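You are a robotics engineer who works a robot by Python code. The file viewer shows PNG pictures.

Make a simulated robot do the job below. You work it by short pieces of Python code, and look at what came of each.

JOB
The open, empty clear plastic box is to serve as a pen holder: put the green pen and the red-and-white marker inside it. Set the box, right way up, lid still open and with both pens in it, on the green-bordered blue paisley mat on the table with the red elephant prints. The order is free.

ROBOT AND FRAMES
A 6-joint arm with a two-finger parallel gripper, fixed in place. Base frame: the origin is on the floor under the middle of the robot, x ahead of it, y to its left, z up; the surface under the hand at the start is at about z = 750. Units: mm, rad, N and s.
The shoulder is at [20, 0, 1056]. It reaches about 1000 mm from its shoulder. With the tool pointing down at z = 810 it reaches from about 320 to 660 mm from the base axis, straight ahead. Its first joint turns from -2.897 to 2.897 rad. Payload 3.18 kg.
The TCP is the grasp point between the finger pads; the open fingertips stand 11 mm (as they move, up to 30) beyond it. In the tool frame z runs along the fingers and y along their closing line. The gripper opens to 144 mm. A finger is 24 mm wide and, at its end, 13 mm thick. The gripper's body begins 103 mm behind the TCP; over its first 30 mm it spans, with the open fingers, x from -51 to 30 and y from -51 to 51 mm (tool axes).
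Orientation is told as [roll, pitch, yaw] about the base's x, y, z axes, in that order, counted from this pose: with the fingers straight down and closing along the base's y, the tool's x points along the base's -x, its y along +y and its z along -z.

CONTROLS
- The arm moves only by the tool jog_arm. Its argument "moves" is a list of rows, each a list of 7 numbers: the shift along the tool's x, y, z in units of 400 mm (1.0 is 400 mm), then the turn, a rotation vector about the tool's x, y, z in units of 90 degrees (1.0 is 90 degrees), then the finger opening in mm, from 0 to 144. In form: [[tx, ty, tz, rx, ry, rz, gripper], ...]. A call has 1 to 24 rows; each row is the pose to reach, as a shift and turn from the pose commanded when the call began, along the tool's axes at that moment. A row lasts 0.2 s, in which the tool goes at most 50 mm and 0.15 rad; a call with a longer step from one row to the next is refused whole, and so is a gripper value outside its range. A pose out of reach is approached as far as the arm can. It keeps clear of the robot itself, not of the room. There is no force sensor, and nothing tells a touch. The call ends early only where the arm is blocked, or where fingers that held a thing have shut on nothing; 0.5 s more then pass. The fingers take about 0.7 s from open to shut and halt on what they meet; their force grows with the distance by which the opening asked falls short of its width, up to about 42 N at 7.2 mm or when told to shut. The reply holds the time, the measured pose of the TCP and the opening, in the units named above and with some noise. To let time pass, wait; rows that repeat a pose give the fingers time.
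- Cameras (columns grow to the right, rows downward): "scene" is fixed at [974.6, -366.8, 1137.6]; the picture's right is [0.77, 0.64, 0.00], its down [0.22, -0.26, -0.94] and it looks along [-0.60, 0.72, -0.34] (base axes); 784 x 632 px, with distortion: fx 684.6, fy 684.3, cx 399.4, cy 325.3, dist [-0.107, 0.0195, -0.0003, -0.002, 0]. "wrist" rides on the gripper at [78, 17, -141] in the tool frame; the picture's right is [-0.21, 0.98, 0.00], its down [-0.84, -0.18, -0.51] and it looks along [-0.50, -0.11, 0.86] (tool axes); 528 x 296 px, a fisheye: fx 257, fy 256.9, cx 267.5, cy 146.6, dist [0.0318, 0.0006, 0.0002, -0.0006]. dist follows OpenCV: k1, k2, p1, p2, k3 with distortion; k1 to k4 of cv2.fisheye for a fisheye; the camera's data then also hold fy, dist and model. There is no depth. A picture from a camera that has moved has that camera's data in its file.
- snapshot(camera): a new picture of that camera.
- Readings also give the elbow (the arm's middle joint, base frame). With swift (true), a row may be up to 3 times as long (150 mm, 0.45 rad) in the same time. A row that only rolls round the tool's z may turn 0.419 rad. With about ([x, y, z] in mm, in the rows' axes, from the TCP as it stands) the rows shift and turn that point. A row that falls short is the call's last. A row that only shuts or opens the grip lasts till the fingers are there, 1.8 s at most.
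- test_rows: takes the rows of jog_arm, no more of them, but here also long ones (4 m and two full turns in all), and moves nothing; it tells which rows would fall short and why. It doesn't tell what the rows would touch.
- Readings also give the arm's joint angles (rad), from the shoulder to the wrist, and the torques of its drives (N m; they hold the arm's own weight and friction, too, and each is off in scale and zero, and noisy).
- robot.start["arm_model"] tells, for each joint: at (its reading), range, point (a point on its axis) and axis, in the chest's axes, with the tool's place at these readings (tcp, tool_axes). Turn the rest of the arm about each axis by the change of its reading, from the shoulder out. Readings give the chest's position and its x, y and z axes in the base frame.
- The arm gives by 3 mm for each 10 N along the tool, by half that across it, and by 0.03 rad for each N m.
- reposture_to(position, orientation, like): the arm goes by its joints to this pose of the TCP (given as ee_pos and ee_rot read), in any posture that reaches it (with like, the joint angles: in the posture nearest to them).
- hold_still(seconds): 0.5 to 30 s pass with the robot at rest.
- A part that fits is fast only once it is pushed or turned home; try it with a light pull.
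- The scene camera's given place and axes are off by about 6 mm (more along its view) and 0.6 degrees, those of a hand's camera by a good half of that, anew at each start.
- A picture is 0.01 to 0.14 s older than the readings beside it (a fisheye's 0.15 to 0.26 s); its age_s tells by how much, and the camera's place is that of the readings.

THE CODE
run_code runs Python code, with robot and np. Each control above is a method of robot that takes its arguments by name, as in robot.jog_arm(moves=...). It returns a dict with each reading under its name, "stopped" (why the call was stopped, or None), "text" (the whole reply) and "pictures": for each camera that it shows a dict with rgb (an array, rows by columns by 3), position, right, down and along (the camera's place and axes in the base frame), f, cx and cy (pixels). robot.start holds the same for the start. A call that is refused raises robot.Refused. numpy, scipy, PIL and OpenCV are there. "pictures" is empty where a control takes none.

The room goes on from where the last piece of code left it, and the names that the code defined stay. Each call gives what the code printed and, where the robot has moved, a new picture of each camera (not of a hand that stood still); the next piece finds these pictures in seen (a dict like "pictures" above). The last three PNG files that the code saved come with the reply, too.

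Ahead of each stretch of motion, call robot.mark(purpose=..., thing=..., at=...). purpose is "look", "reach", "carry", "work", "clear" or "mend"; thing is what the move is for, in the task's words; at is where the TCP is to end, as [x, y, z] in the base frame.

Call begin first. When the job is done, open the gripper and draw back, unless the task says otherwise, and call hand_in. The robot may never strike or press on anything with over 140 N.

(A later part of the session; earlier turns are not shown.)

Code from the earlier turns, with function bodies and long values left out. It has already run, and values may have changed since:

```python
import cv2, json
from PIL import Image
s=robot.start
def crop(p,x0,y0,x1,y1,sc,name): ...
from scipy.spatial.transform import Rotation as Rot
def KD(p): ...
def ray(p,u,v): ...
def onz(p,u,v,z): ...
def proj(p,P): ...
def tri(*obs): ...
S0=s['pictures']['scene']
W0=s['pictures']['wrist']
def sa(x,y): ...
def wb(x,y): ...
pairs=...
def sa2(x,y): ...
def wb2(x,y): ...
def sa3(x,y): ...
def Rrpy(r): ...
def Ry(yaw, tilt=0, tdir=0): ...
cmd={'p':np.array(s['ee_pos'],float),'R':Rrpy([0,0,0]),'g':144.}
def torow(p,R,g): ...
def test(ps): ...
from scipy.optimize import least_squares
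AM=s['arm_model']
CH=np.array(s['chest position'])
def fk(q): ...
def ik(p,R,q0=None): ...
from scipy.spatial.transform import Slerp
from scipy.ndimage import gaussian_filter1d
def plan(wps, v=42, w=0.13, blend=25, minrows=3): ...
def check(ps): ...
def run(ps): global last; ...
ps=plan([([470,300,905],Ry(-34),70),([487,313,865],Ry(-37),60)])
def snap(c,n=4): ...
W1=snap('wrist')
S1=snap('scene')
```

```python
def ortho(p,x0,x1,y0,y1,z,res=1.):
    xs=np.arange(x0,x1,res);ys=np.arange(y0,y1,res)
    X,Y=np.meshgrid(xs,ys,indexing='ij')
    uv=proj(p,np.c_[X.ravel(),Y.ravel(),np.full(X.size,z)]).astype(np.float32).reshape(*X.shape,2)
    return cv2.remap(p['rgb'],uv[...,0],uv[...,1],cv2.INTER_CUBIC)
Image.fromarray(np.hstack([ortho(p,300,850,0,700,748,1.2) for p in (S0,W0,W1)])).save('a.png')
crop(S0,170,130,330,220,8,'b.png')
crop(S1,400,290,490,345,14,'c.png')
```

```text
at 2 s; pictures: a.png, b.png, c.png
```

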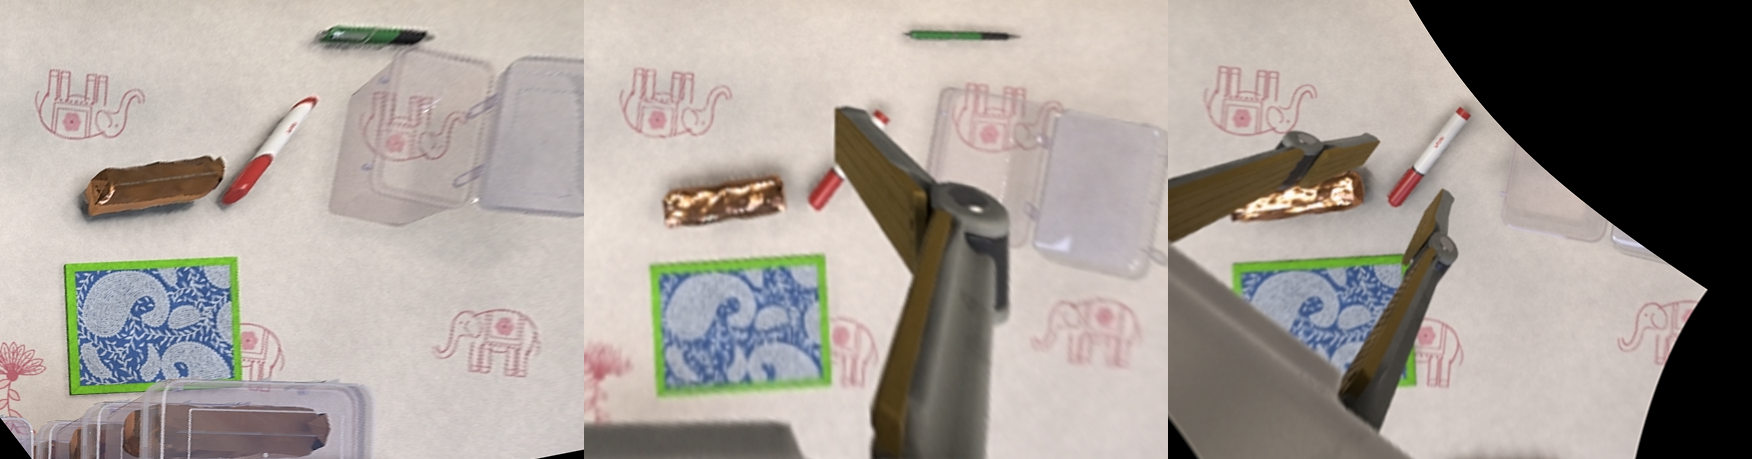

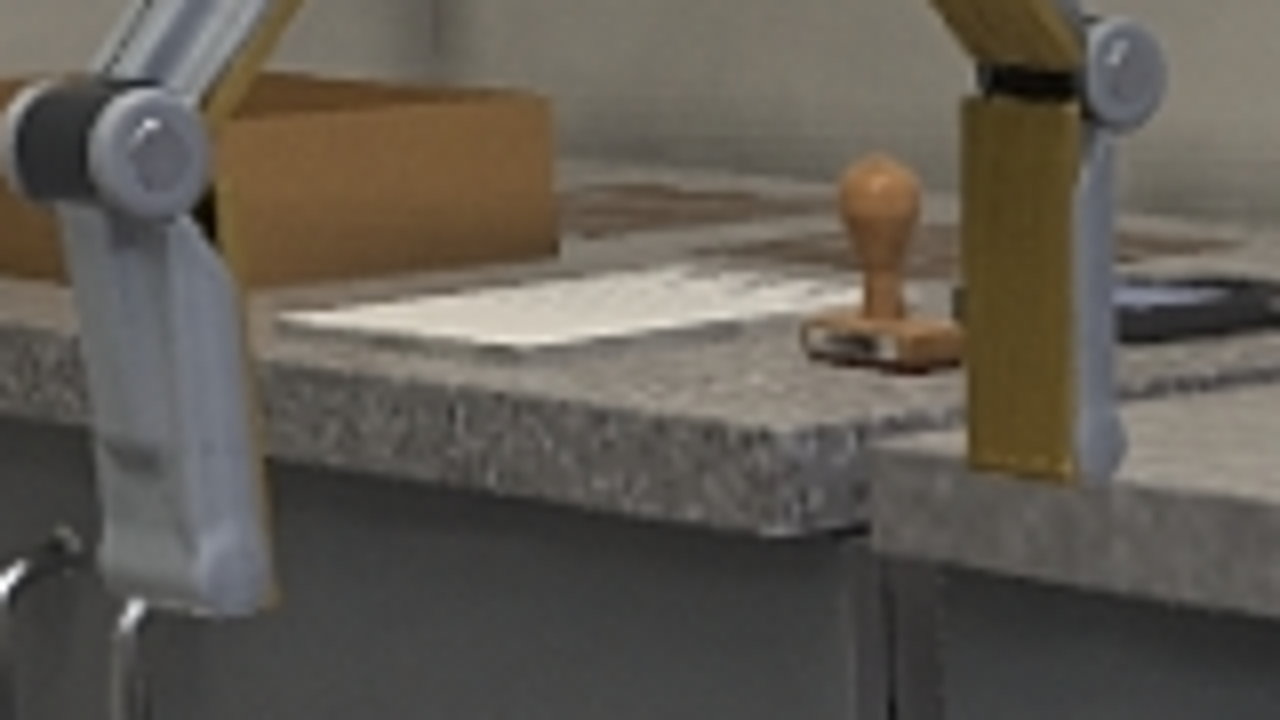

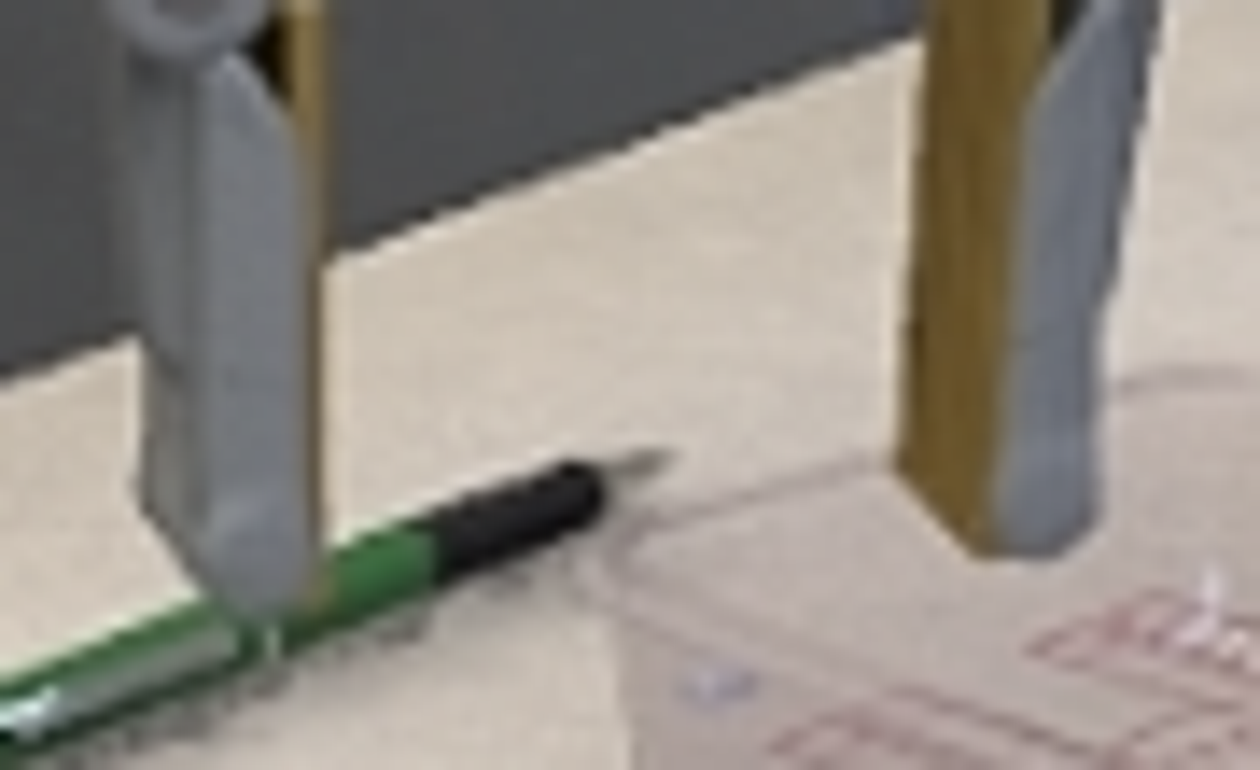

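```python
def match(ref,p,x,y,z,h=20,sr=14,res=.5):
    A=ortho(ref,x-h,x+h,y-h,y+h,z,res)[...,1].astype(np.float32);B=ortho(p,x-h-sr,x+h+sr,y-h-sr,y+h+sr,z,res)[...,1].astype(np.float32)
    A=cv2.GaussianBlur(A,(0,0),2);B=cv2.GaussianBlur(B,(0,0),2)
    M=cv2.matchTemplate(B,A,cv2.TM_CCOEFF_NORMED);i,j=np.unravel_index(M.argmax(),M.shape)
    return proj(p,[x-sr+i*res,y-sr+j*res,z])[0],float(M.max())
def toolpose(r): return np.array(r['ee_pos'],float),Rrpy(r['ee_rot'])
# nominal wrist mount in the tool frame
def cam_R(p): return np.array([p['right'],p['down'],p['along']]).T
views={'S':S0,'W0':W0,'W1':W1}
tp={'W0':toolpose(s),'W1':toolpose(last)}
feats=[]  # (kind, X0, {view:uv})
for x,y,kind,vs in [(445,86,'t','01'),(400,70,'t','01'),(402,118,'t','01'),(420,160,'t','01'),(452,55,'t','01'),(700,535,'t','01'),(685,555,'t','01'),(692,606,'t','0'),(732,620,'t','0'),(710,322,'t','01'),(745,322,'t','01'),(465,478,'t','0'),(735,20,'t','0'),
   (622,100,'m','01'),(655,170,'m','01'),(672,220,'m','01'),(620,250,'m','01'),(630,210,'m','01'),(755,100,'m','0'),(720,160,'m','0')]:
    z=747 if kind=='t' else 748
    o={'S':proj(S0,[x,y,z])[0]};sc=[]
    for v in vs:
        uv,c=match(S0,views['W'+v],x,y,z);sc.append(round(c,2))
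        if c>.75:o['W'+v]=uv
    print(x,y,sc)
    if len(o)>1: feats.append((kind,np.array([x,y,z],float),o))
# fingertip pad corners: (view, pose, sx, sy, width key, uv)
def px(x0,y0,sc,x,y): return np.array([x0+x/sc-.5,y0+y/sc-.5])
tips=[('S','W0',1,1,143.6,px(170,130,8,970,470)),('S','W0',-1,1,143.6,px(170,130,8,1072,485)),('S','W0',-1,-1,143.6,px(170,130,8,280,606)),
('S','W1',1,1,60.5,px(400,290,14,895,465)),('S','W1',-1,1,60.5,px(400,290,14,975,558)),('S','W1',-1,-1,60.5,px(400,290,14,328,603)),
('W0','W0',1,1,143.6,px(340,20,6,175,461)),('W0','W0',-1,1,143.6,px(340,20,6,180,648)),('W0','W0',1,-1,143.6,px(0,0,2.5,404,347)),('W0','W0',-1,-1,143.6,px(0,0,2.5,435,412)),
('W1','W1',1,1,60.5,px(200,0,4.5,466,442)),('W1','W1',-1,1,60.5,px(200,0,4.5,484,568)),('W1','W1',1,-1,60.5,px(80,110,4.3,604,23)),('W1','W1',-1,-1,60.5,px(80,110,4.3,641,140))]
def corr(p,d):
    Rc=cam_R(p);U,_,V=np.linalg.svd(Rc);Rc=U@V;q=dict(p);q['position']=p['position']+Rc@d[:3];Rn=Rc@Rot.from_rotvec(d[3:]/1000).as_matrix()
    q['right'],q['down'],q['along']=Rn.T;return q
def BA():
    wv=[k for k in views if k!='S'];ws=sorted({t[4] for t in tips})
    def unpack(x):
        dS,dW=x[:6],x[6:12];zt,th,hw=x[12:15];i=15
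        e=dict(zip(ws,x[i:i+len(ws)]));i+=len(ws)
        dv={k:x[i+6*n:i+6*n+6] for n,k in enumerate(wv)};i+=6*len(wv)
        return dS,dW,zt,th,hw,e,dv,x[i:].reshape(-1,2)
    def f(x):
        dS,dW,zt,th,hw,e,dv,XY=unpack(x)
        C={'S':corr(S0,dS),**{k:corr(views[k],dW+dv[k]) for k in wv}}
        r=[dS/np.array([3.5,3.5,6,6,6,6]),dW/np.array([2,2,3.5,3.5,3.5,3.5]),[(th-2)/.7,(hw-12)/1,(e[143.6]-11)/.7,(zt-750)/10]]+[dv[k]/np.array([.6,.6,.6,1.5,1.5,1.5]) for k in wv]
        for v in C:
            I=[i for i,ft in enumerate(feats) if v in ft[2]]
            if I: r.append(((proj(C[v],[[*XY[i],zt+(th if feats[i][0]=='m' else 0)] for i in I])-np.array([feats[i][2][v] for i in I]))/.4).ravel())
        for v,k,sx,sy,w,uv in tips:
            P,R=tp[k];r.append((proj(C[v],P+R@[sx*hw,sy*w/2,e[w]])[0]-uv)/1.)
        return np.concatenate(r)
    x0=np.r_[np.zeros(12),748,2,12,[11 if w>140 else 28 for w in ws],np.zeros(6*len(wv)),np.array([ft[1][:2] for ft in feats]).ravel()]
    r=least_squares(f,x0,loss='soft_l1');sd=np.sqrt(np.diag(np.linalg.inv(r.jac.T@r.jac)))
    o=unpack(r.x);print(o[:7],'sd z',sd[12],'rms',np.sqrt((r.fun**2).mean()));print(r.fun[-2*len(tips):]);return o
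o=BA();dS,dW,ZT=o[:3]
Sc=corr(S1,dS);W0c=corr(W0,dW+o[6]['W0']);W1c=corr(W1,dW+o[6]['W1'])
a=onz(W1c,*px(200,0,4.5,242,90),ZT+9);b=onz(W1c,*px(200,0,4.5,356,652),ZT+9);print(a,b,(a+b)/2,np.linalg.norm(a-b),np.degrees(np.arctan2(*(b-a)[1::-1])))
print('dia',np.linalg.norm(onz(W1c,*px(200,0,4.5,209,137),ZT+9)-onz(W1c,*px(200,0,4.5,287,120),ZT+9)))
```

```text
445 86 [0.95, 0.96]
400 70 [0.96, 0.95]
402 118 [0.97, 0.96]
420 160 [0.96, 0.97]
452 55 [0.96, 0.95]
700 535 [0.76, 0.42]
685 555 [0.76, 0.32]
692 606 [0.68]
732 620 [0.27]
710 322 [0.91, 0.97]
745 322 [0.65, 0.73]
465 478 [0.84]
735 20 [0.9]
622 100 [0.92, 0.94]
655 170 [0.92, 0.96]
672 220 [0.88, 0.95]
620 250 [0.91, 0.87]
630 210 [0.94, 0.95]
755 100 [0.44]
720 160 [0.76]
(array([ 1. ,  0.4,  0.2,  5.7, -0.7, -9.1]), array([ 0.4,  0.4,  1.1, -1.8,  3.3,  2.7]), np.float64(749.0774287002597), np.float64(2.8570275930653235), np.float64(11.570125502519408), {60.5: np.float64(28.314753968588295), 143.6: np.float64(10.96362367853289)}, {'W0': array([-0.3, -0.6, -0.1, -0. ,  0.5,  1.3]), 'W1': array([ 0.3,  0.6,  0.1, -0.3, -0.1, -0.6])}) sd z 1.1611541765548359 rms 0.41266232343318754
[-0.7 -0.4 -0.9 -0.5  0.3 -0.4 -0.1  0.5 -0.3 -0.3  0.6 -0.1 -0.7 -0.1
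 -0.4 -0.2  0.2 -0.6 -0.  -0.1 -0.3  0.5  0.2  1.1  0.7 -0.2  0.8 -0.5]
[435.5 357.  758.1] [542.5 272.4 758.1] [489.  314.7 758.1] 136.36371844011452 -38.33518570337806
dia 16.55633474867104
at 2 s; pictures: none, as the robot has not moved
```

```python
rimS=[px(430,280,7,*q) for q in [(80,348),(95,337),(200,303),(300,270),(380,251),(440,261),(900,415),(948,447)]]
lipS=[px(430,280,7,*q) for q in [(925,476),(800,522),(700,560),(630,577),(560,562),(200,413),(100,372)]]
rimW1=[px(200,0,4.5,*q) for q in [(556,0),(640,125),(715,238),(765,320),(800,342),(830,335),(940,263),(1045,192),(1125,130),(1147,80),(1135,30),(1120,0)]]
rimW0=[px(340,20,6,*q) for q in [(478,625),(505,490),(535,355),(570,324),(700,333),(800,346),(700,795)]]
botS=[px(430,280,7,*q) for q in [(115,482),(300,565),(560,680),(610,690),(660,680),(800,618),(895,575)]]
def sdf(P,c,a,L,W,r):
    d=(np.array(P)[:,:2]-c)@np.array([[np.cos(a),-np.sin(a)],[np.sin(a),np.cos(a)]]);q=np.abs(d)-[L/2-r,W/2-r]
    return np.linalg.norm(np.maximum(q,0),axis=1)+np.minimum(q.max(1),0)-r
def fb(x):
    c=x[:2];a,L,W,r,z,ins,lip,rb=x[2:]
    return np.r_[sdf([onz(Sc,*u,z) for u in rimS],c,a,L,W,r)/2,sdf([onz(Sc,*u,z-lip) for u in lipS],c,a,L,W,r)/2,sdf([onz(W1c,*u,z) for u in rimW1],c,a,L,W,r),sdf([onz(W0c,*u,z) for u in rimW0],c,a,L,W,r)/1.5,sdf([onz(Sc,*u,ZT) for u in botS],c,a,L-2*ins,W-2*ins,rb)/2]
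r=least_squares(fb,[490,450,-.19,175,115,15,785,10,3,10]);print(r.x,np.degrees(r.x[2]),r.fun);BX=r.x
for k,(a,b) in pairs.items(): print(k,*tri((Sc,*a[1:]),(W0c,*b[1:])))
def enh(p,x0,y0,x1,y1,sc,name,lo=2,hi=99.5):
    A=p['rgb'][y0:y1,x0:x1].astype(float);l,h=np.percentile(A,lo),np.percentile(A,hi)
    Image.fromarray(np.clip((A-l)/(h-l)*255,0,255).astype(np.uint8)).resize((int((x1-x0)*sc),int((y1-y0)*sc)),Image.BICUBIC).save(name)
enh(W1,310,0,510,90,7,'a.png',.5)
enh(S1,490,315,580,385,14,'b.png',.5)
```

```text
[484.1 462.1  -0.1 167.8 114.1  13.1 778.8  10.8  -0.9  -5.5] -8.483022649555881 [-0.9  0.5  0.8  1.2  2.5  2.6  2.  -0.4  1.6  0.8  0.4  0.9  1.2 -1.7
 -2.6 -4.3 -2.7 -2.1 -1.4 -1.9 -2.  -0.2  1.3  0.9 -1.3 -1.2 -1.5  7.1
  7.2  5.6  1.6 -1.4 -2.7  0.8  0.1 -1.4  1.  -0.9  0.3 -0.   0.9]
pen click [340.4 380.9 754.2] [0.4, 0.4]
pen tip [344.9 521.8 754.1] [1.1, 1.1]
marker end [433.  354.2 760.9] [0.9, 0.9]
marker cap [540.5 273.6 758.6] [0.0, 0.0]
hinge1 [456.6 527.  776.2] [1.5, 1.5]
hinge2 [535.8 512.3 777. ] [0.5, 0.5]
loop1 [467.8 642.3 803. ] [1.1, 1.1]
loop2 [565.9 624.4 802.4] [0.9, 0.9]
eleph flower [462.9 488.  749.4] [0.5, 0.5]
at 2 s; pictures: a.png, b.png
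```

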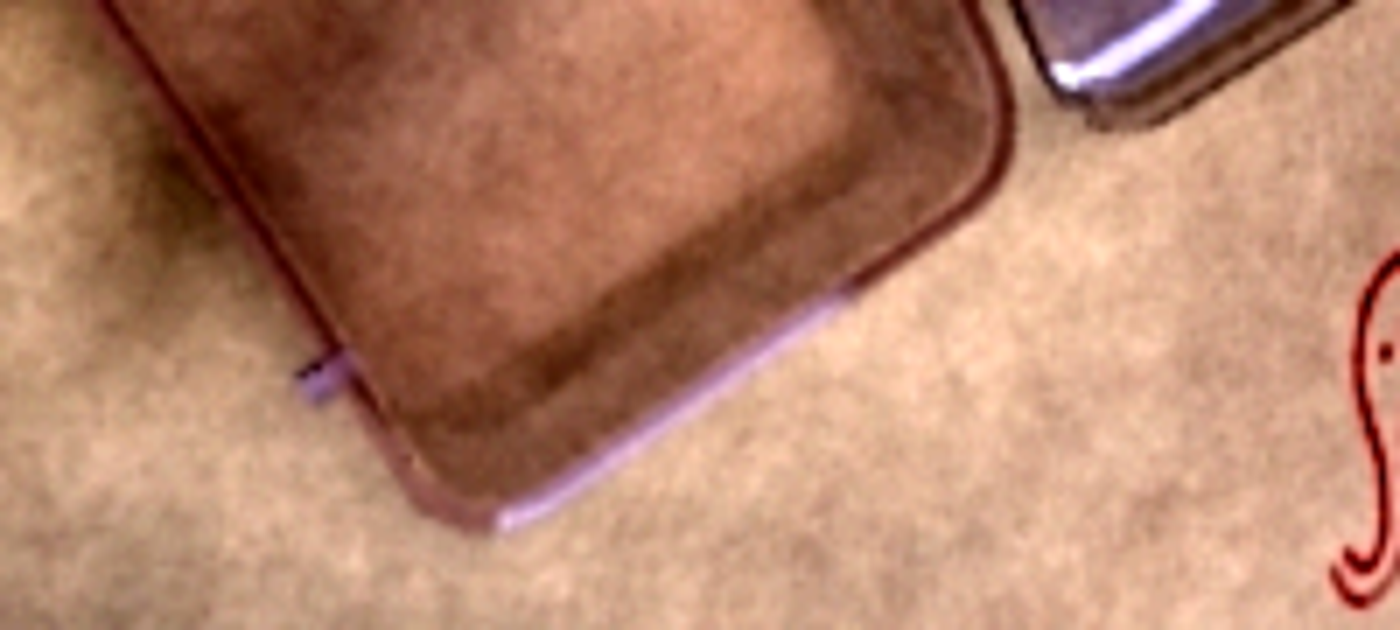

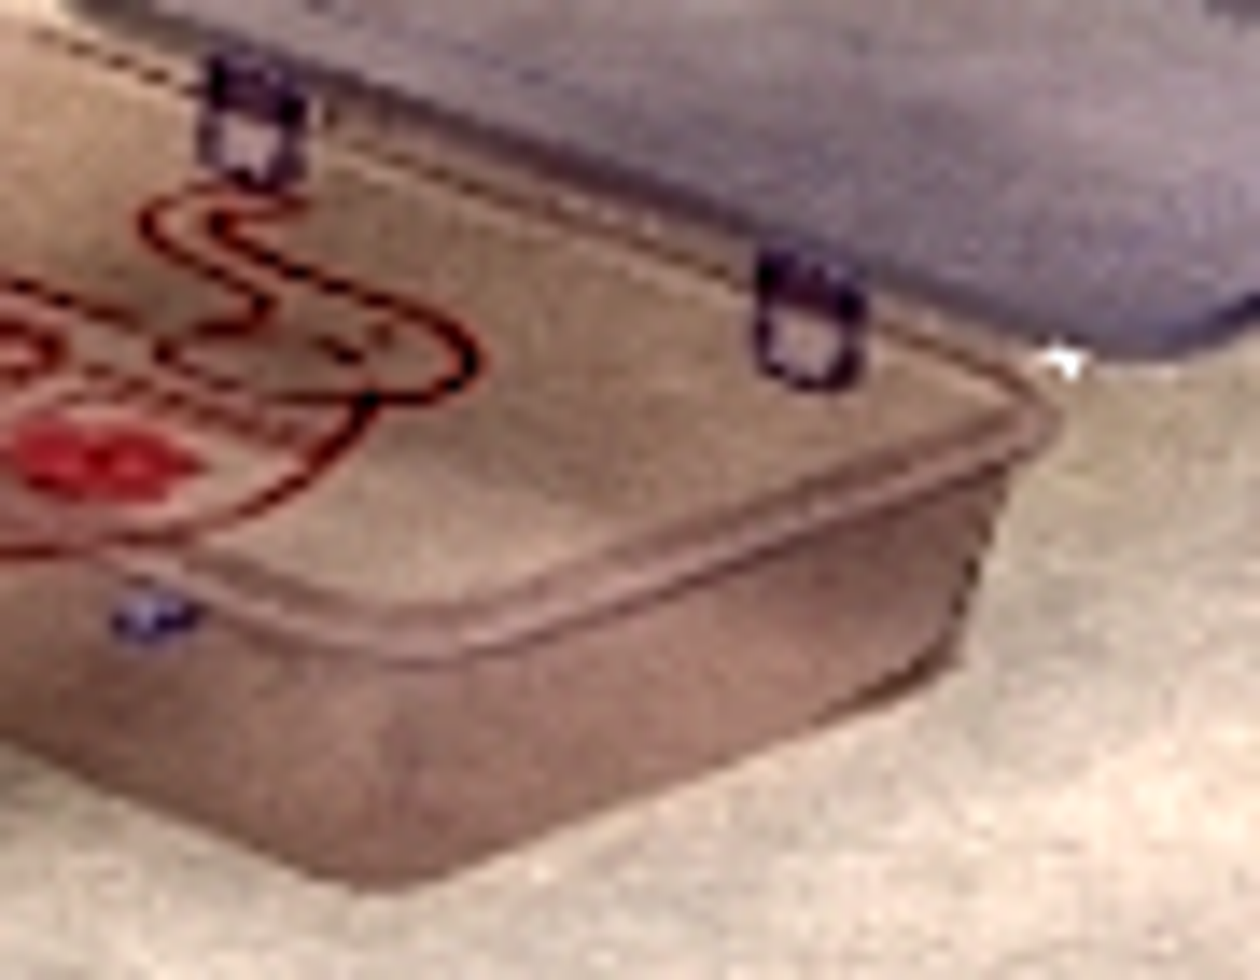

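```python
botW0=rimW0[:5];rimW0b=rimW0[6:]
def fb(x):
    c=x[:2];a,L,W,r,z,ins,lip,rb=x[2:]
    return np.r_[sdf([onz(Sc,*u,z) for u in rimS],c,a,L,W,r)/2,sdf([onz(Sc,*u,z-lip) for u in lipS],c,a,L,W,r)/2,sdf([onz(W1c,*u,z) for u in rimW1],c,a,L,W,r),sdf([onz(W0c,*u,z) for u in rimW0b],c,a,L,W,r)/1.5,sdf([onz(Sc,*u,ZT) for u in botS],c,a,L-2*ins,W-2*ins,rb)/2,sdf([onz(W0c,*u,ZT) for u in botW0],c,a,L-2*ins,W-2*ins,rb)/1.5]
r=least_squares(fb,[490,450,-.19,175,115,15,785,10,3,10]);print(r.x,np.degrees(r.x[2]),r.fun);BX=r.x
def rrect(c,a,L,W,r,z,n=8):
    pts=[]
    for k,(sx,sy) in enumerate([(1,1),(-1,1),(-1,-1),(1,-1)]):
        for t in np.linspace(0,np.pi/2,n)+k*np.pi/2: pts.append([sx*(L/2-r)+r*np.cos(t),sy*(W/2-r)+r*np.sin(t)])
    pts=np.array(pts+pts[:1]);pts=np.concatenate([np.linspace(pts[i],pts[i+1],max(1,int(np.linalg.norm(pts[i+1]-pts[i])/4)),endpoint=False) for i in range(len(pts)-1)])
    return np.c_[pts@np.array([[np.cos(a),np.sin(a)],[-np.sin(a),np.cos(a)]])+c,np.full(len(pts),z)]
def overlay(p,sets,x0,y0,x1,y1,sc,name):
    im=np.array(Image.fromarray(p['rgb']).crop((x0,y0,x1,y1)).resize((int((x1-x0)*sc),int((y1-y0)*sc)),Image.BICUBIC))
    for P,col in zip(sets,[(255,0,0),(0,0,255),(0,160,0),(255,160,0)]):
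        for u,v in proj(p,P): cv2.circle(im,(int(round((u+.5-x0)*sc)),int(round((v+.5-y0)*sc))),1,col,-1)
    Image.fromarray(im).save(name)
def boxsets(B): return [rrect(B[:2],B[2],B[3],B[4],B[5],B[6]),rrect(B[:2],B[2],B[3]-2*B[7],B[4]-2*B[7],B[9],ZT)]
overlay(dict(Sc,rgb=S0['rgb']),boxsets(BX),430,280,630,390,7,'a.png');overlay(W0c,boxsets(BX),400,50,528,180,7,'b.png')
```

```text
[485.  463.2  -0.2 164.  110.1  13.7 781.1   7.9   2.9 -42.1] -10.393140901399049 [-0.4 -1.  -0.3  0.7  0.4 -0.7  0.8  0.3  0.4  0.3  0.4  0.6  0.3 -0.9
 -1.2 -0.3  0.3 -0.   0.1  0.4 -0.2  0.3  0.7 -0.5 -0.5  0.1 -0.4  0.
 -0.7 -0.9  0.2 -1.5  0.  -1.1  1.   0.   1.1  0.3  0.   0.9]
at 2 s; pictures: a.png, b.png
```

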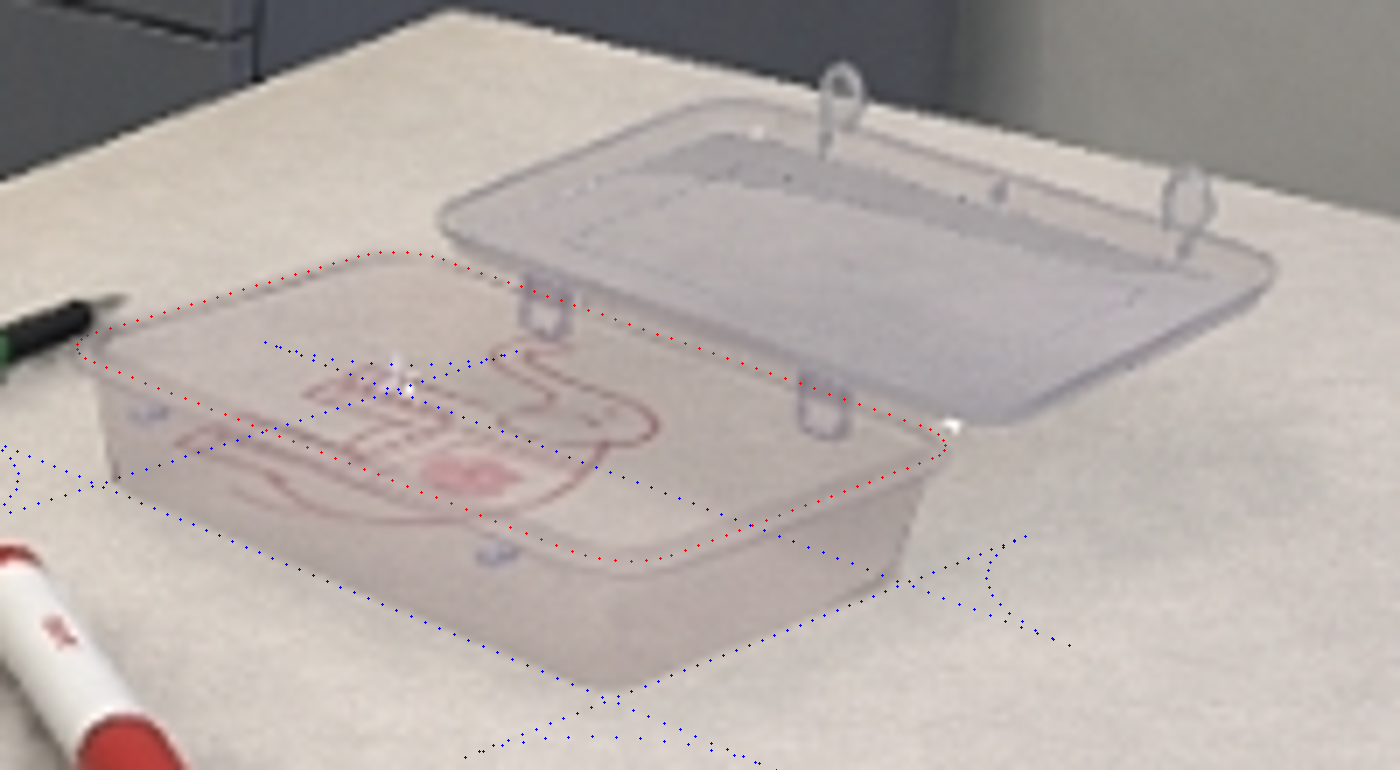

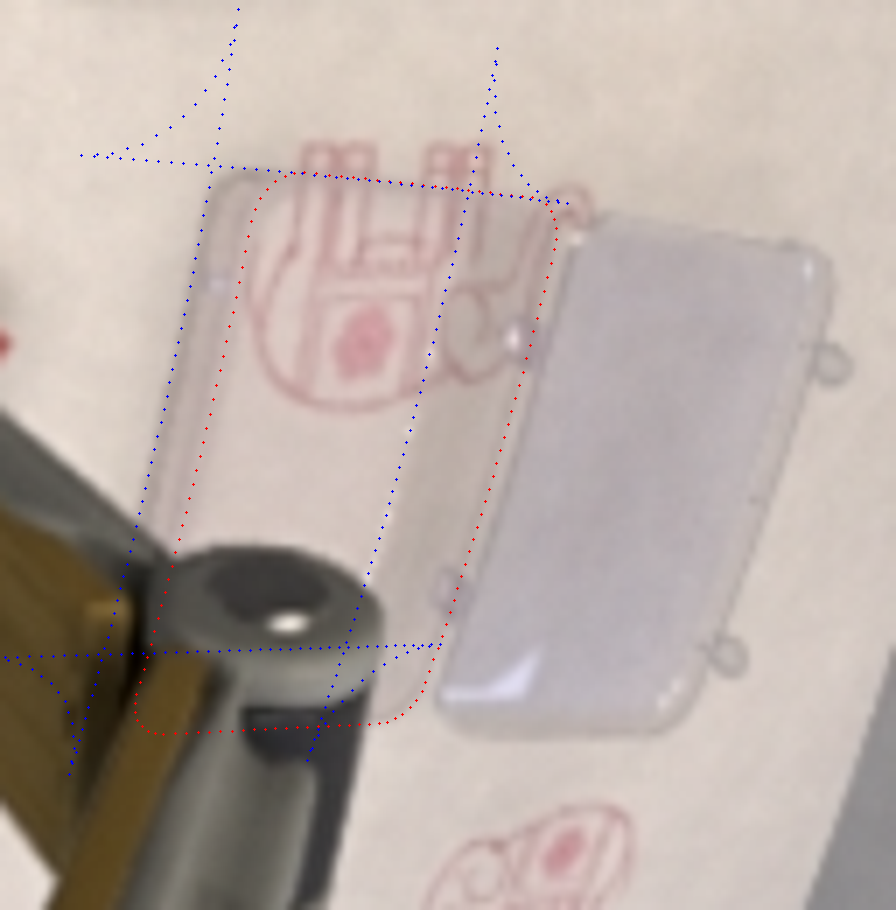

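```python
BX[9]=7
Rm=Ry(-38.3)
ps=plan([([488.5,315.2,783.3],Rm,42)],v=30)
ps+= [(ps[-1][0],Rm,10.)]
robot.mark(purpose='reach',thing='red-and-white marker',at=[488.5,315.2,783.3])
run(ps);
```

```text
t: 4.4
ee_pos: [491.9, 316.1, 781.8]
ee_rot: [-0.003, -0.002, -0.665]
gripper_width: 17.0
joint angles: [-0.592, 0.862, 0.0, 1.592, -0.003, 0.691, 1.26]
joint torques: [-0.21, -20.05, -0.13, -4.53, -0.03, -0.06, 0.13]
elbow: [285.8, 180.2, 1282.1]
joints allow a turn about the tool's z of: [1.745, -4.189]
chest position: [0.2, -1.3, 1056.3]
chest axes: [[1.0, 0.0, 0.0], [0.0, 1.0, 0.0], [0.0, 0.0, 1.0]]
cmd [488.5 315.2 783.3] roterr [-4.  0.  3.]
at 4 s; pictures: scene, wrist
```

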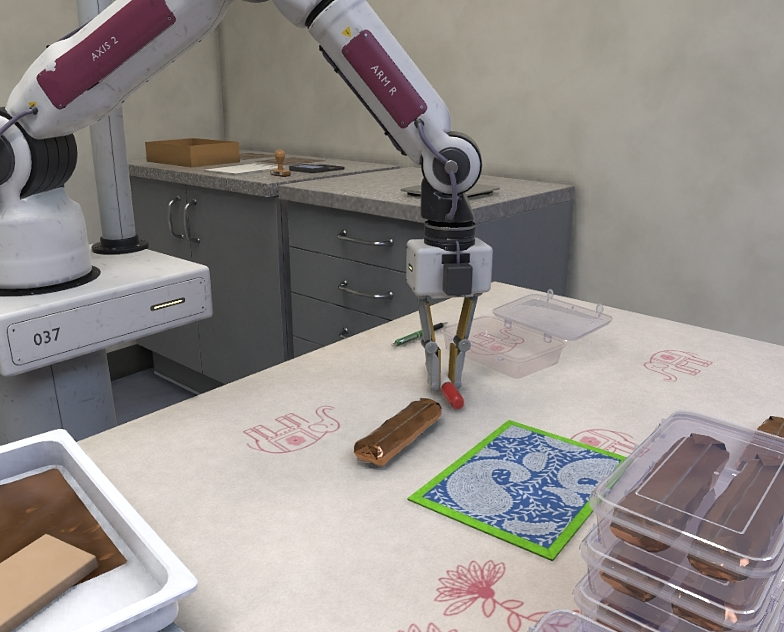

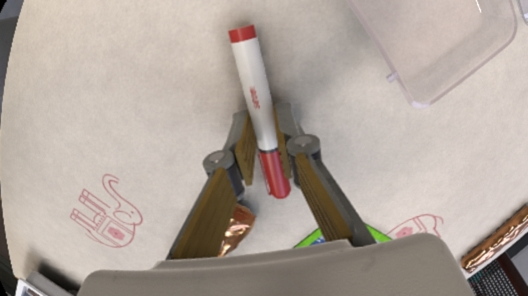

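```python
def snapw(n=6):
    Rr=[robot.snapshot(camera='wrist') for _ in range(n)];L=[r['pictures']['wrist'] for r in Rr]
    p=dict(L[-1]); p['rgb']=np.mean([l['rgb'].astype(float) for l in L],0).round().astype(np.uint8)
    for k in('position','right','down','along'): p[k]=np.mean([l[k] for l in L],0)
    if 'ee_pos' in Rr[0]:
        P=np.array([r['ee_pos'] for r in Rr]);T=(P.mean(0),Rrpy(np.mean([r['ee_rot'] for r in Rr],0)));print('tcp',P.mean(0),'sd',P.std(0),'cmd',cmd['p'])
    else: T=toolpose(last);print(np.std([l['position'] for l in L],0))
    return p,T
W2,T2=snapw();W2c=corr(W2,dW)
ba=BX[2];U=np.array([np.cos(ba),np.sin(ba),0]);V=np.array([-np.sin(ba),np.cos(ba),0]);BC=np.r_[BX[:2],0];Z=np.array([0,0,1.]);by=np.degrees(ba)
Rp=Ry(by,8,by+90)
tgt=BC+12*V+785*Z
ps=plan([([488.5,316,850],Ry(-37,1,70),10),(BC-20*V+862*Z,Ry(by-2,8,by+90),10),(tgt+[-2,0,52],Rp,10)],v=36,blend=40)
print(check(ps),test(ps))
robot.mark(purpose='carry',thing='red-and-white marker',at=tgt.tolist())
run(ps)
W3,T3=snapw();W3c=corr(W3,dW);S3=corr(snap('scene'),dS)
overlay(W3c,boxsets(BX),150,0,400,240,5,'a.png');overlay(W2c,boxsets(BX),200,0,528,220,4.5,'b.png');crop(S3,430,250,630,390,7,'c.png')
```

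```text
[0. 0. 0.]
(9, [0.7, 0.74, 0.78, 0.79, 0.8, 0.82, 0.83, 0.84, 0.85], [-0.76, 0.93, 0.0, 1.25, 0.11, 0.85, 0.88]) every row is in reach
t: 7.0
ee_pos: [486.7, 476.8, 837.4]
ee_rot: [0.139, -0.001, -0.179]
gripper_width: 17.0
joint angles: [-0.763, 0.93, 0.0, 1.244, 0.106, 0.859, 0.874]
joint torques: [-0.16, -21.71, 0.05, -5.71, 0.02, -0.13, 0.22]
elbow: [265.8, 236.2, 1260.2]
joints allow a turn about the tool's z of: [2.094, -3.84]
chest position: [0.2, -1.3, 1056.3]
chest axes: [[1.0, 0.0, 0.0], [0.0, 1.0, 0.0], [0.0, 0.0, 1.0]]
cmd [485.2 475.  837. ] roterr [-1. -1.  2.]
[0. 0. 0.]
at 7 s; pictures: scene, wrist, a.png, b.png, c.png
```

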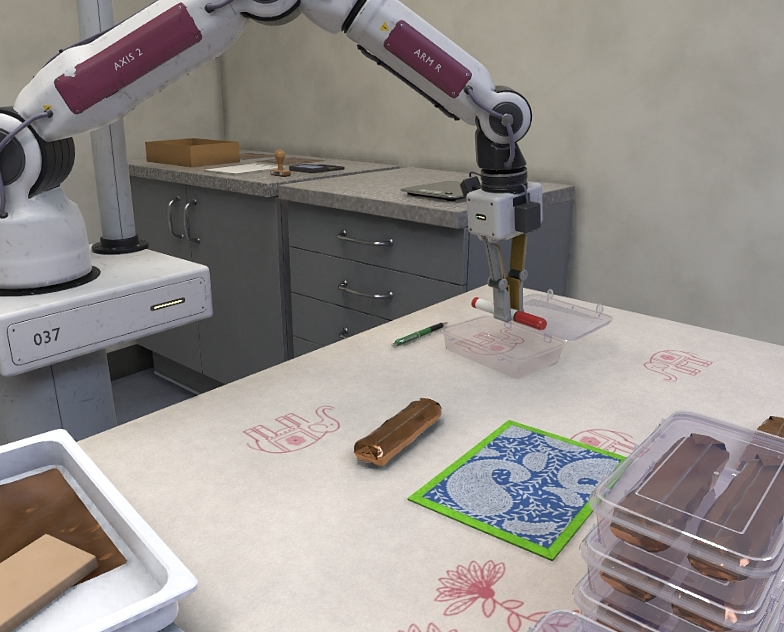

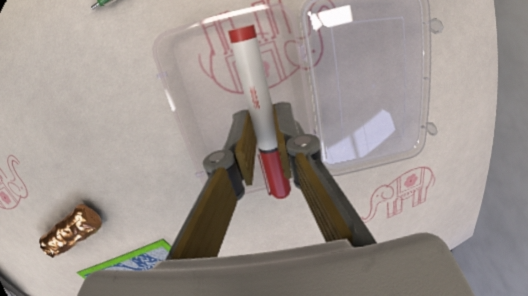

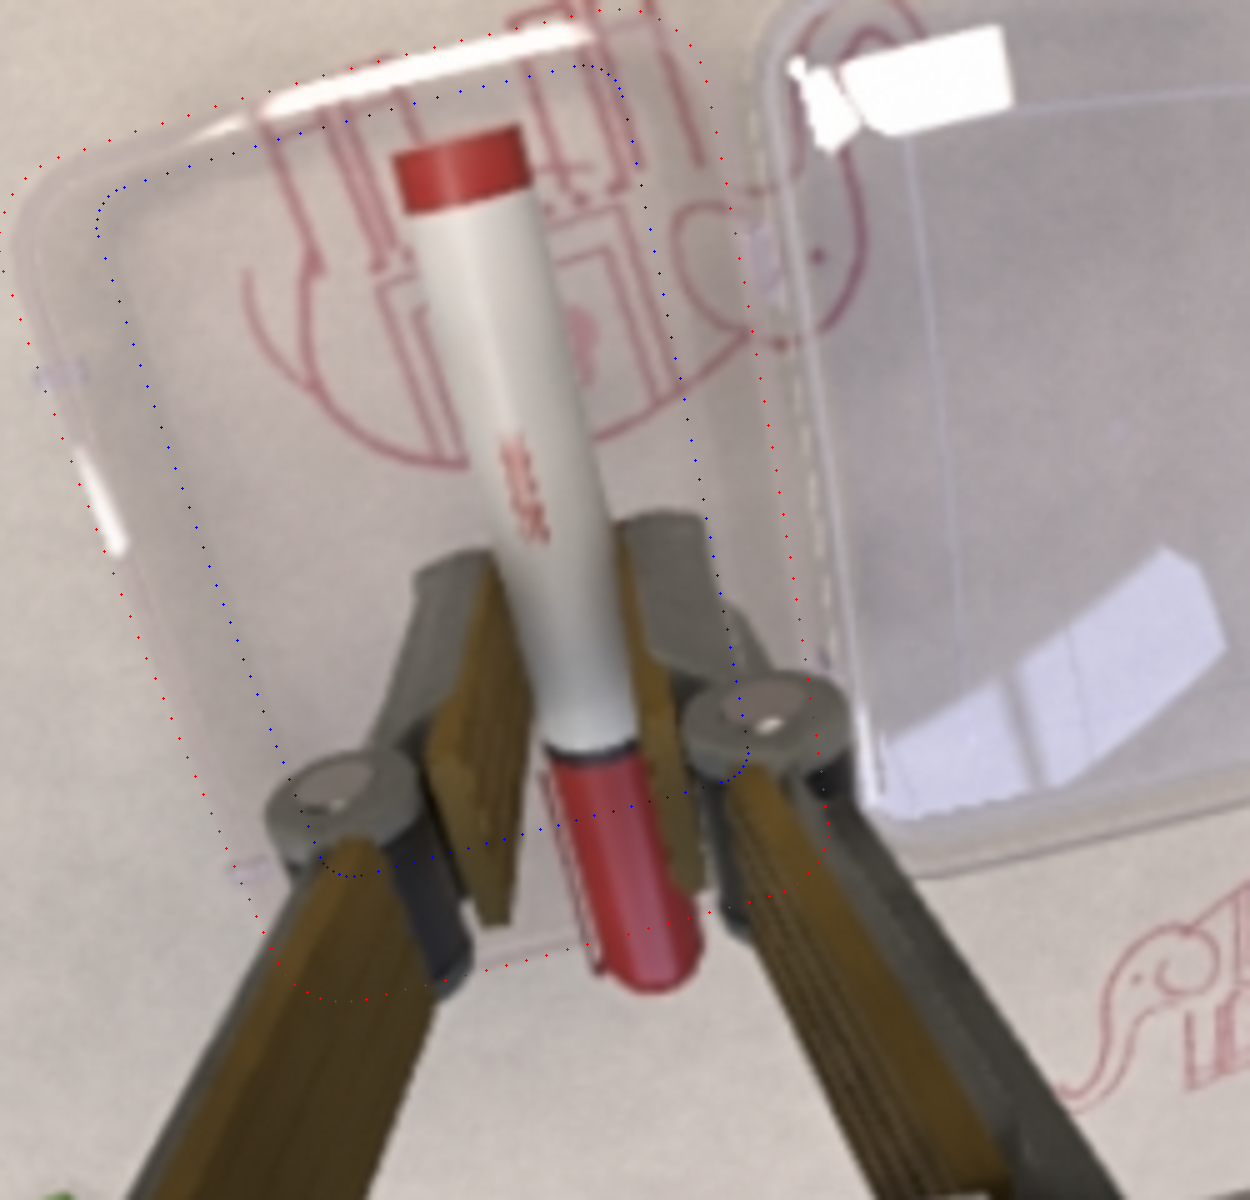

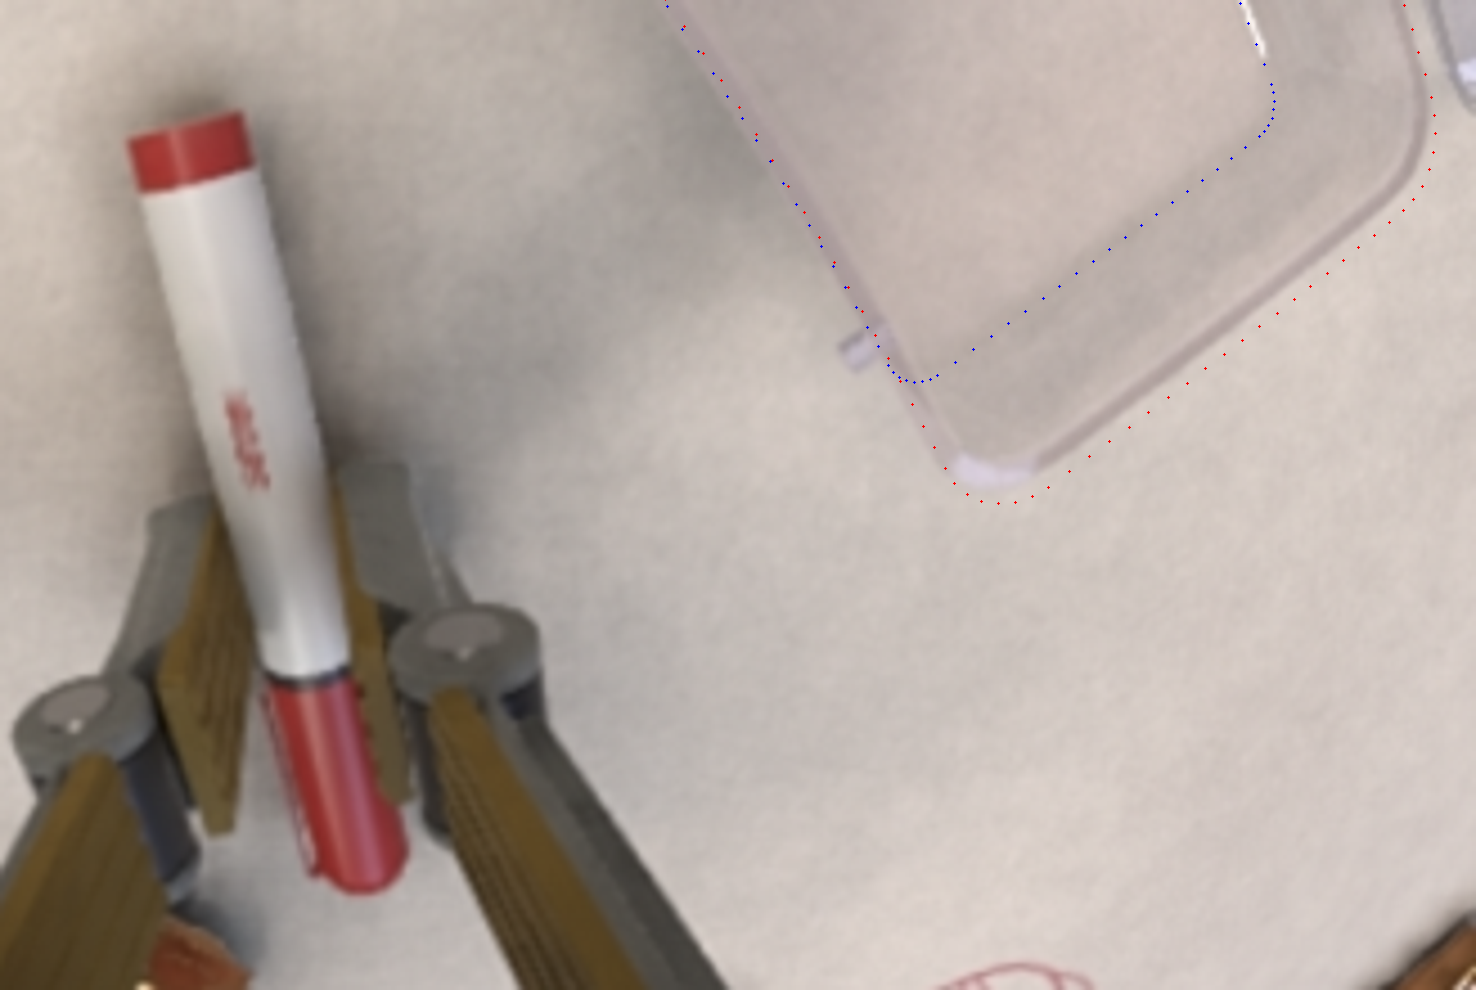

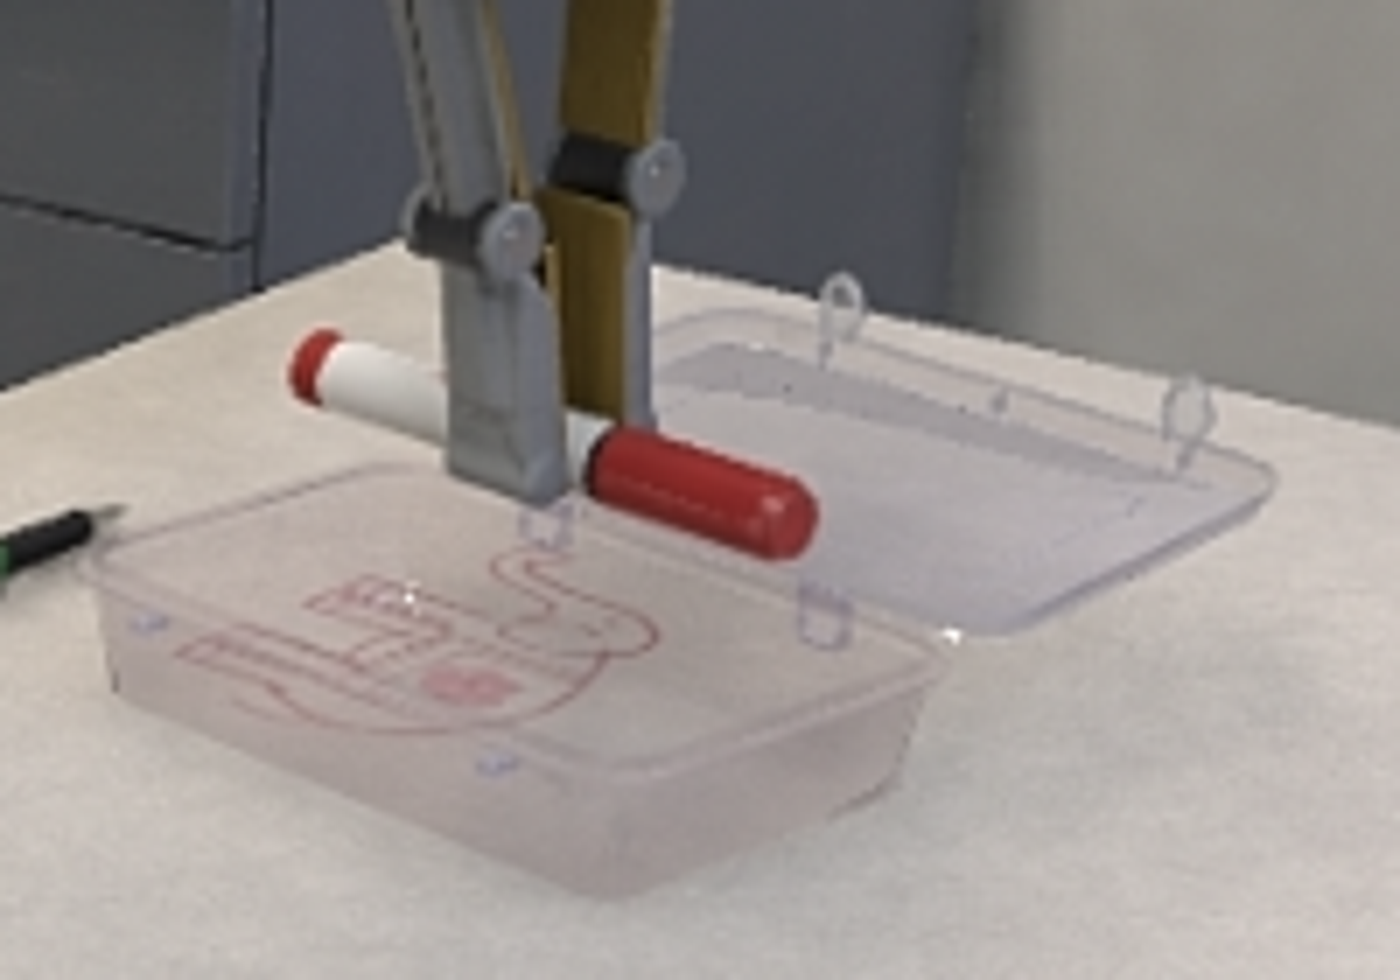

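```python
def ontool(p,T,u,v,z):
    o,d=ray(p,u,v);o=T[1].T@(o-T[0]);d=T[1].T@d;return o+d*(z-o[2])/d[2]
print('end',ontool(W3c,T3,*px(150,0,5,457,141),24),'cap top edge',ontool(W3c,T3,*px(150,0,5,655,994),16))
print('scene tri end',tri((W3c,*px(150,0,5,457,141)),(S3,*px(430,250,7,318,366))),'cap',tri((W3c,*px(150,0,5,652,958)),(S3,*px(430,250,7,790,522))))
print('fk',fk(last['joint angles'])[0])
rimW3=[px(150,0,5,*q) for q in [(14,240),(50,178),(150,137),(400,60),(565,20),(35,345),(110,552),(180,735),(500,962),(575,942)]]
rimW2=[px(200,0,4.5,*q) for q in [(672,0),(790,175),(945,455),(995,487),(1100,428),(1300,278),(1405,192),(1429,120),(1410,0)]]
def fb2(x):
    c=x[:2];a,L,W,r,z,ins,lip,rb=x[2:]
    return np.r_[fb(x),sdf([onz(W3c,*u,z) for u in rimW3],c,a,L,W,r),sdf([onz(W2c,*u,z) for u in rimW2],c,a,L,W,r),(rb-7)]
r=least_squares(fb2,BX);print(r.x,np.degrees(r.x[2]),r.fun[-23:]);BX=r.x
ba=BX[2];U=np.array([np.cos(ba),np.sin(ba),0]);V=np.array([-np.sin(ba),np.cos(ba),0]);BC=np.r_[BX[:2],0];by=np.degrees(ba)
MC=[onz(Sc,*sa2(*q)[1:],ZT+2.5) for q in [(87,494),(597,99),(814,797)]];print(MC,[onz(W0c,*wb2(*q)[1:],ZT+2.5) for q in [(147,545),(916,368),(282,897),(928,752)]])
print([onz(W0c,*wb(*q)[1:],754.5) for q in [(412,135),(778,119)]])
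```

```text
end [68.3 -1.2 24. ] cap top edge [-64.2  -2.1  16. ]
scene tri end (array([419.1, 490.5, 813.6]), [1.0, 1.0]) cap (array([549.2, 466.9, 813.5]), [0.1, 0.1])
fk [487.2 474.8 837.9]
[485.1 463.8  -0.2 162.4 110.1  14.8 780.9   7.2   3.2   7.2] -10.524071719969731 [ 0.3  0.   1.  -1.1 -1.2 -0.7  0.2  0.5 -0.2 -0.1  0.3 -0.  -0.3 -0.
 -0.5 -0.6 -1.  -2.  -1.5 -1.5 -1.3  1.4  0.2]
[array([617.4,  79.7, 751.6]), array([606. , 289.7, 751.6]), array([772.8,  88.8, 751.6])] [array([615.7,  80.5, 751.6]), array([604. , 289.3, 751.6]), array([772.6,  90.3, 751.6]), array([760.2, 297. , 751.6])]
[array([340.6, 381.1, 754.5]), array([344.1, 520.1, 754.5])]
at 7 s; pictures: none, as the robot has not moved
```

```python
t1=np.array([488.2,474.6,785.7])
ps=plan([(t1,Rp,10)],v=22)+[(t1,Rp,10.)]
robot.mark(purpose='carry',thing='red-and-white marker',at=t1.tolist())
print(check(ps));run(ps)
robot.mark(purpose='clear',thing='red-and-white marker',at=(t1+[0,-5,60]).tolist())
run([(t1,Rp,29.)])
crop(last['pictures']['scene'],430,250,630,390,6,'a.png');crop(last['pictures']['wrist'],120,0,400,240,4,'b.png')
Rg=Ry(88.6)
ps=plan([(t1+[-1,-7,62],Rp,29),([345,452,858],Ry(82),40),([341,450.5,840],Rg,40)],v=40,w=.14,blend=40)
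print(check(ps),test(ps))
robot.mark(purpose='reach',thing='green pen',at=[342,451,782])
run(ps)
W4,T4=snapw();W4c=corr(W4,dW);S4=corr(snap('scene'),dS)
crop(W4,60,0,400,200,4.5,'c.png')
```

```text
(5, [0.84, 0.81, 0.78, 0.77, 0.77], [-0.76, 1.01, 0.0, 1.25, 0.12, 0.77, 0.86])
t: 8.3
ee_pos: [490.5, 474.4, 784.8]
ee_rot: [0.137, -0.001, -0.18]
gripper_width: 17.0
joint angles: [-0.756, 1.012, 0.0, 1.244, 0.115, 0.775, 0.857]
joint torques: [-0.03, -22.14, 0.14, -5.29, 0.08, -0.24, 0.07]
elbow: [279.2, 245.0, 1231.1]
joints allow a turn about the tool's z of: [2.094, -3.84]
chest position: [0.2, -1.3, 1056.3]
chest axes: [[1.0, 0.0, 0.0], [0.0, 1.0, 0.0], [0.0, 0.0, 1.0]]
cmd [488.2 474.6 785.7] roterr [-3. -1.  1.]
t: 8.8
ee_pos: [490.5, 474.4, 784.9]
ee_rot: [0.137, -0.001, -0.18]
gripper_width: 29.6
joint angles: [-0.756, 1.012, 0.0, 1.244, 0.115, 0.777, 0.857]
joint torques: [-0.08, -21.95, 0.12, -5.15, 0.07, -0.24, 0.13]
elbow: [280.3, 244.1, 1230.2]
joints allow a turn about the tool's z of: [2.094, -3.84]
chest position: [0.2, -1.3, 1056.3]
chest axes: [[1.0, 0.0, 0.0], [0.0, 1.0, 0.0], [0.0, 0.0, 1.0]]
cmd [488.2 474.6 785.7] roterr [-3. -1.  1.]
Traceback (most recent call last):
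  File "code15", line 8, in <module>
    crop(last['pictures']['scene'],430,250,630,390,6,'a.png');crop(last['pictures']['wrist'],120,0,400,240,4,'b.png')
         ~~~~~~~~~~~~~~~~^^^^^^^^^
KeyError: 'scene'
at 9 s; pictures: scene, wrist
```

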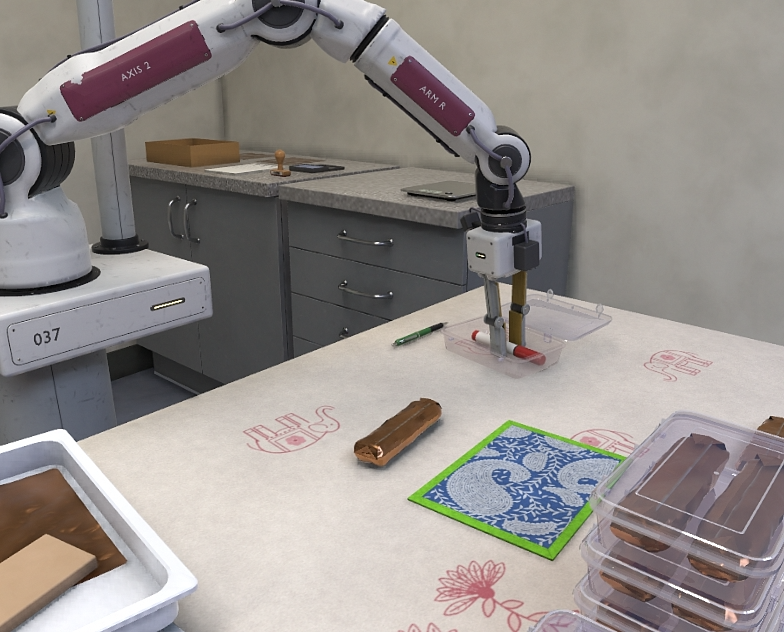

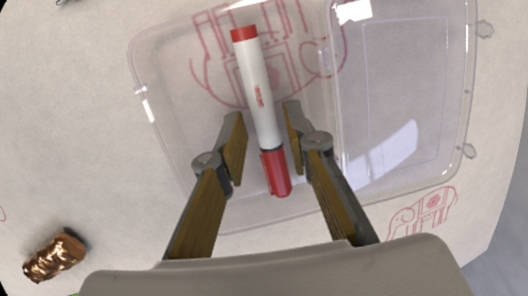

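```python
W3b,T3b=snapw();W3bc=corr(W3b,dW)
Rg=Ry(88.6)
ps=plan([(t1+[-1,-7,62],Rp,29),([345,452,858],Ry(82),40),([341,450.5,840],Rg,40)],v=40,w=.14,blend=40)
print(check(ps),test(ps))
robot.mark(purpose='reach',thing='green pen',at=[342,451,782])
run(ps)
W4,T4=snapw();W4c=corr(W4,dW);S4=corr(snap('scene'),dS)
crop(W4,60,0,400,200,4.5,'a.png');overlay(S4,boxsets(BX),380,270,630,390,6,'b.png');overlay(W3bc,boxsets(BX),110,0,370,245,5,'c.png')
```

```text
[0. 0. 0.]
(16, [0.79, 0.83, 0.86, 0.86, 0.85, 0.85, 0.85, 0.85, 0.84, 0.84, 0.84, 0.83, 0.82, 0.81, 0.79, 0.77], [-0.95, 0.74, -0.0, 1.64, -0.0, 0.77, -0.59]) every row is in reach
t: 12.7
ee_pos: [342.5, 450.5, 838.8]
ee_rot: [0.001, -0.003, 1.547]
gripper_width: 39.5
joint angles: [-0.949, 0.738, 0.0, 1.637, 0.003, 0.764, -0.599]
joint torques: [-0.44, -18.63, 0.04, -4.59, 0.06, -0.11, 0.09]
elbow: [191.0, 241.1, 1319.3]
joints allow a turn about the tool's z of: [3.491, -2.269]
chest position: [0.2, -1.3, 1056.3]
chest axes: [[1.0, 0.0, 0.0], [0.0, 1.0, 0.0], [0.0, 0.0, 1.0]]
cmd [341.  450.5 840. ] roterr [3. 1. 1.]
[0. 0. 0.]
at 13 s; pictures: scene, wrist, a.png, b.png, c.png
```

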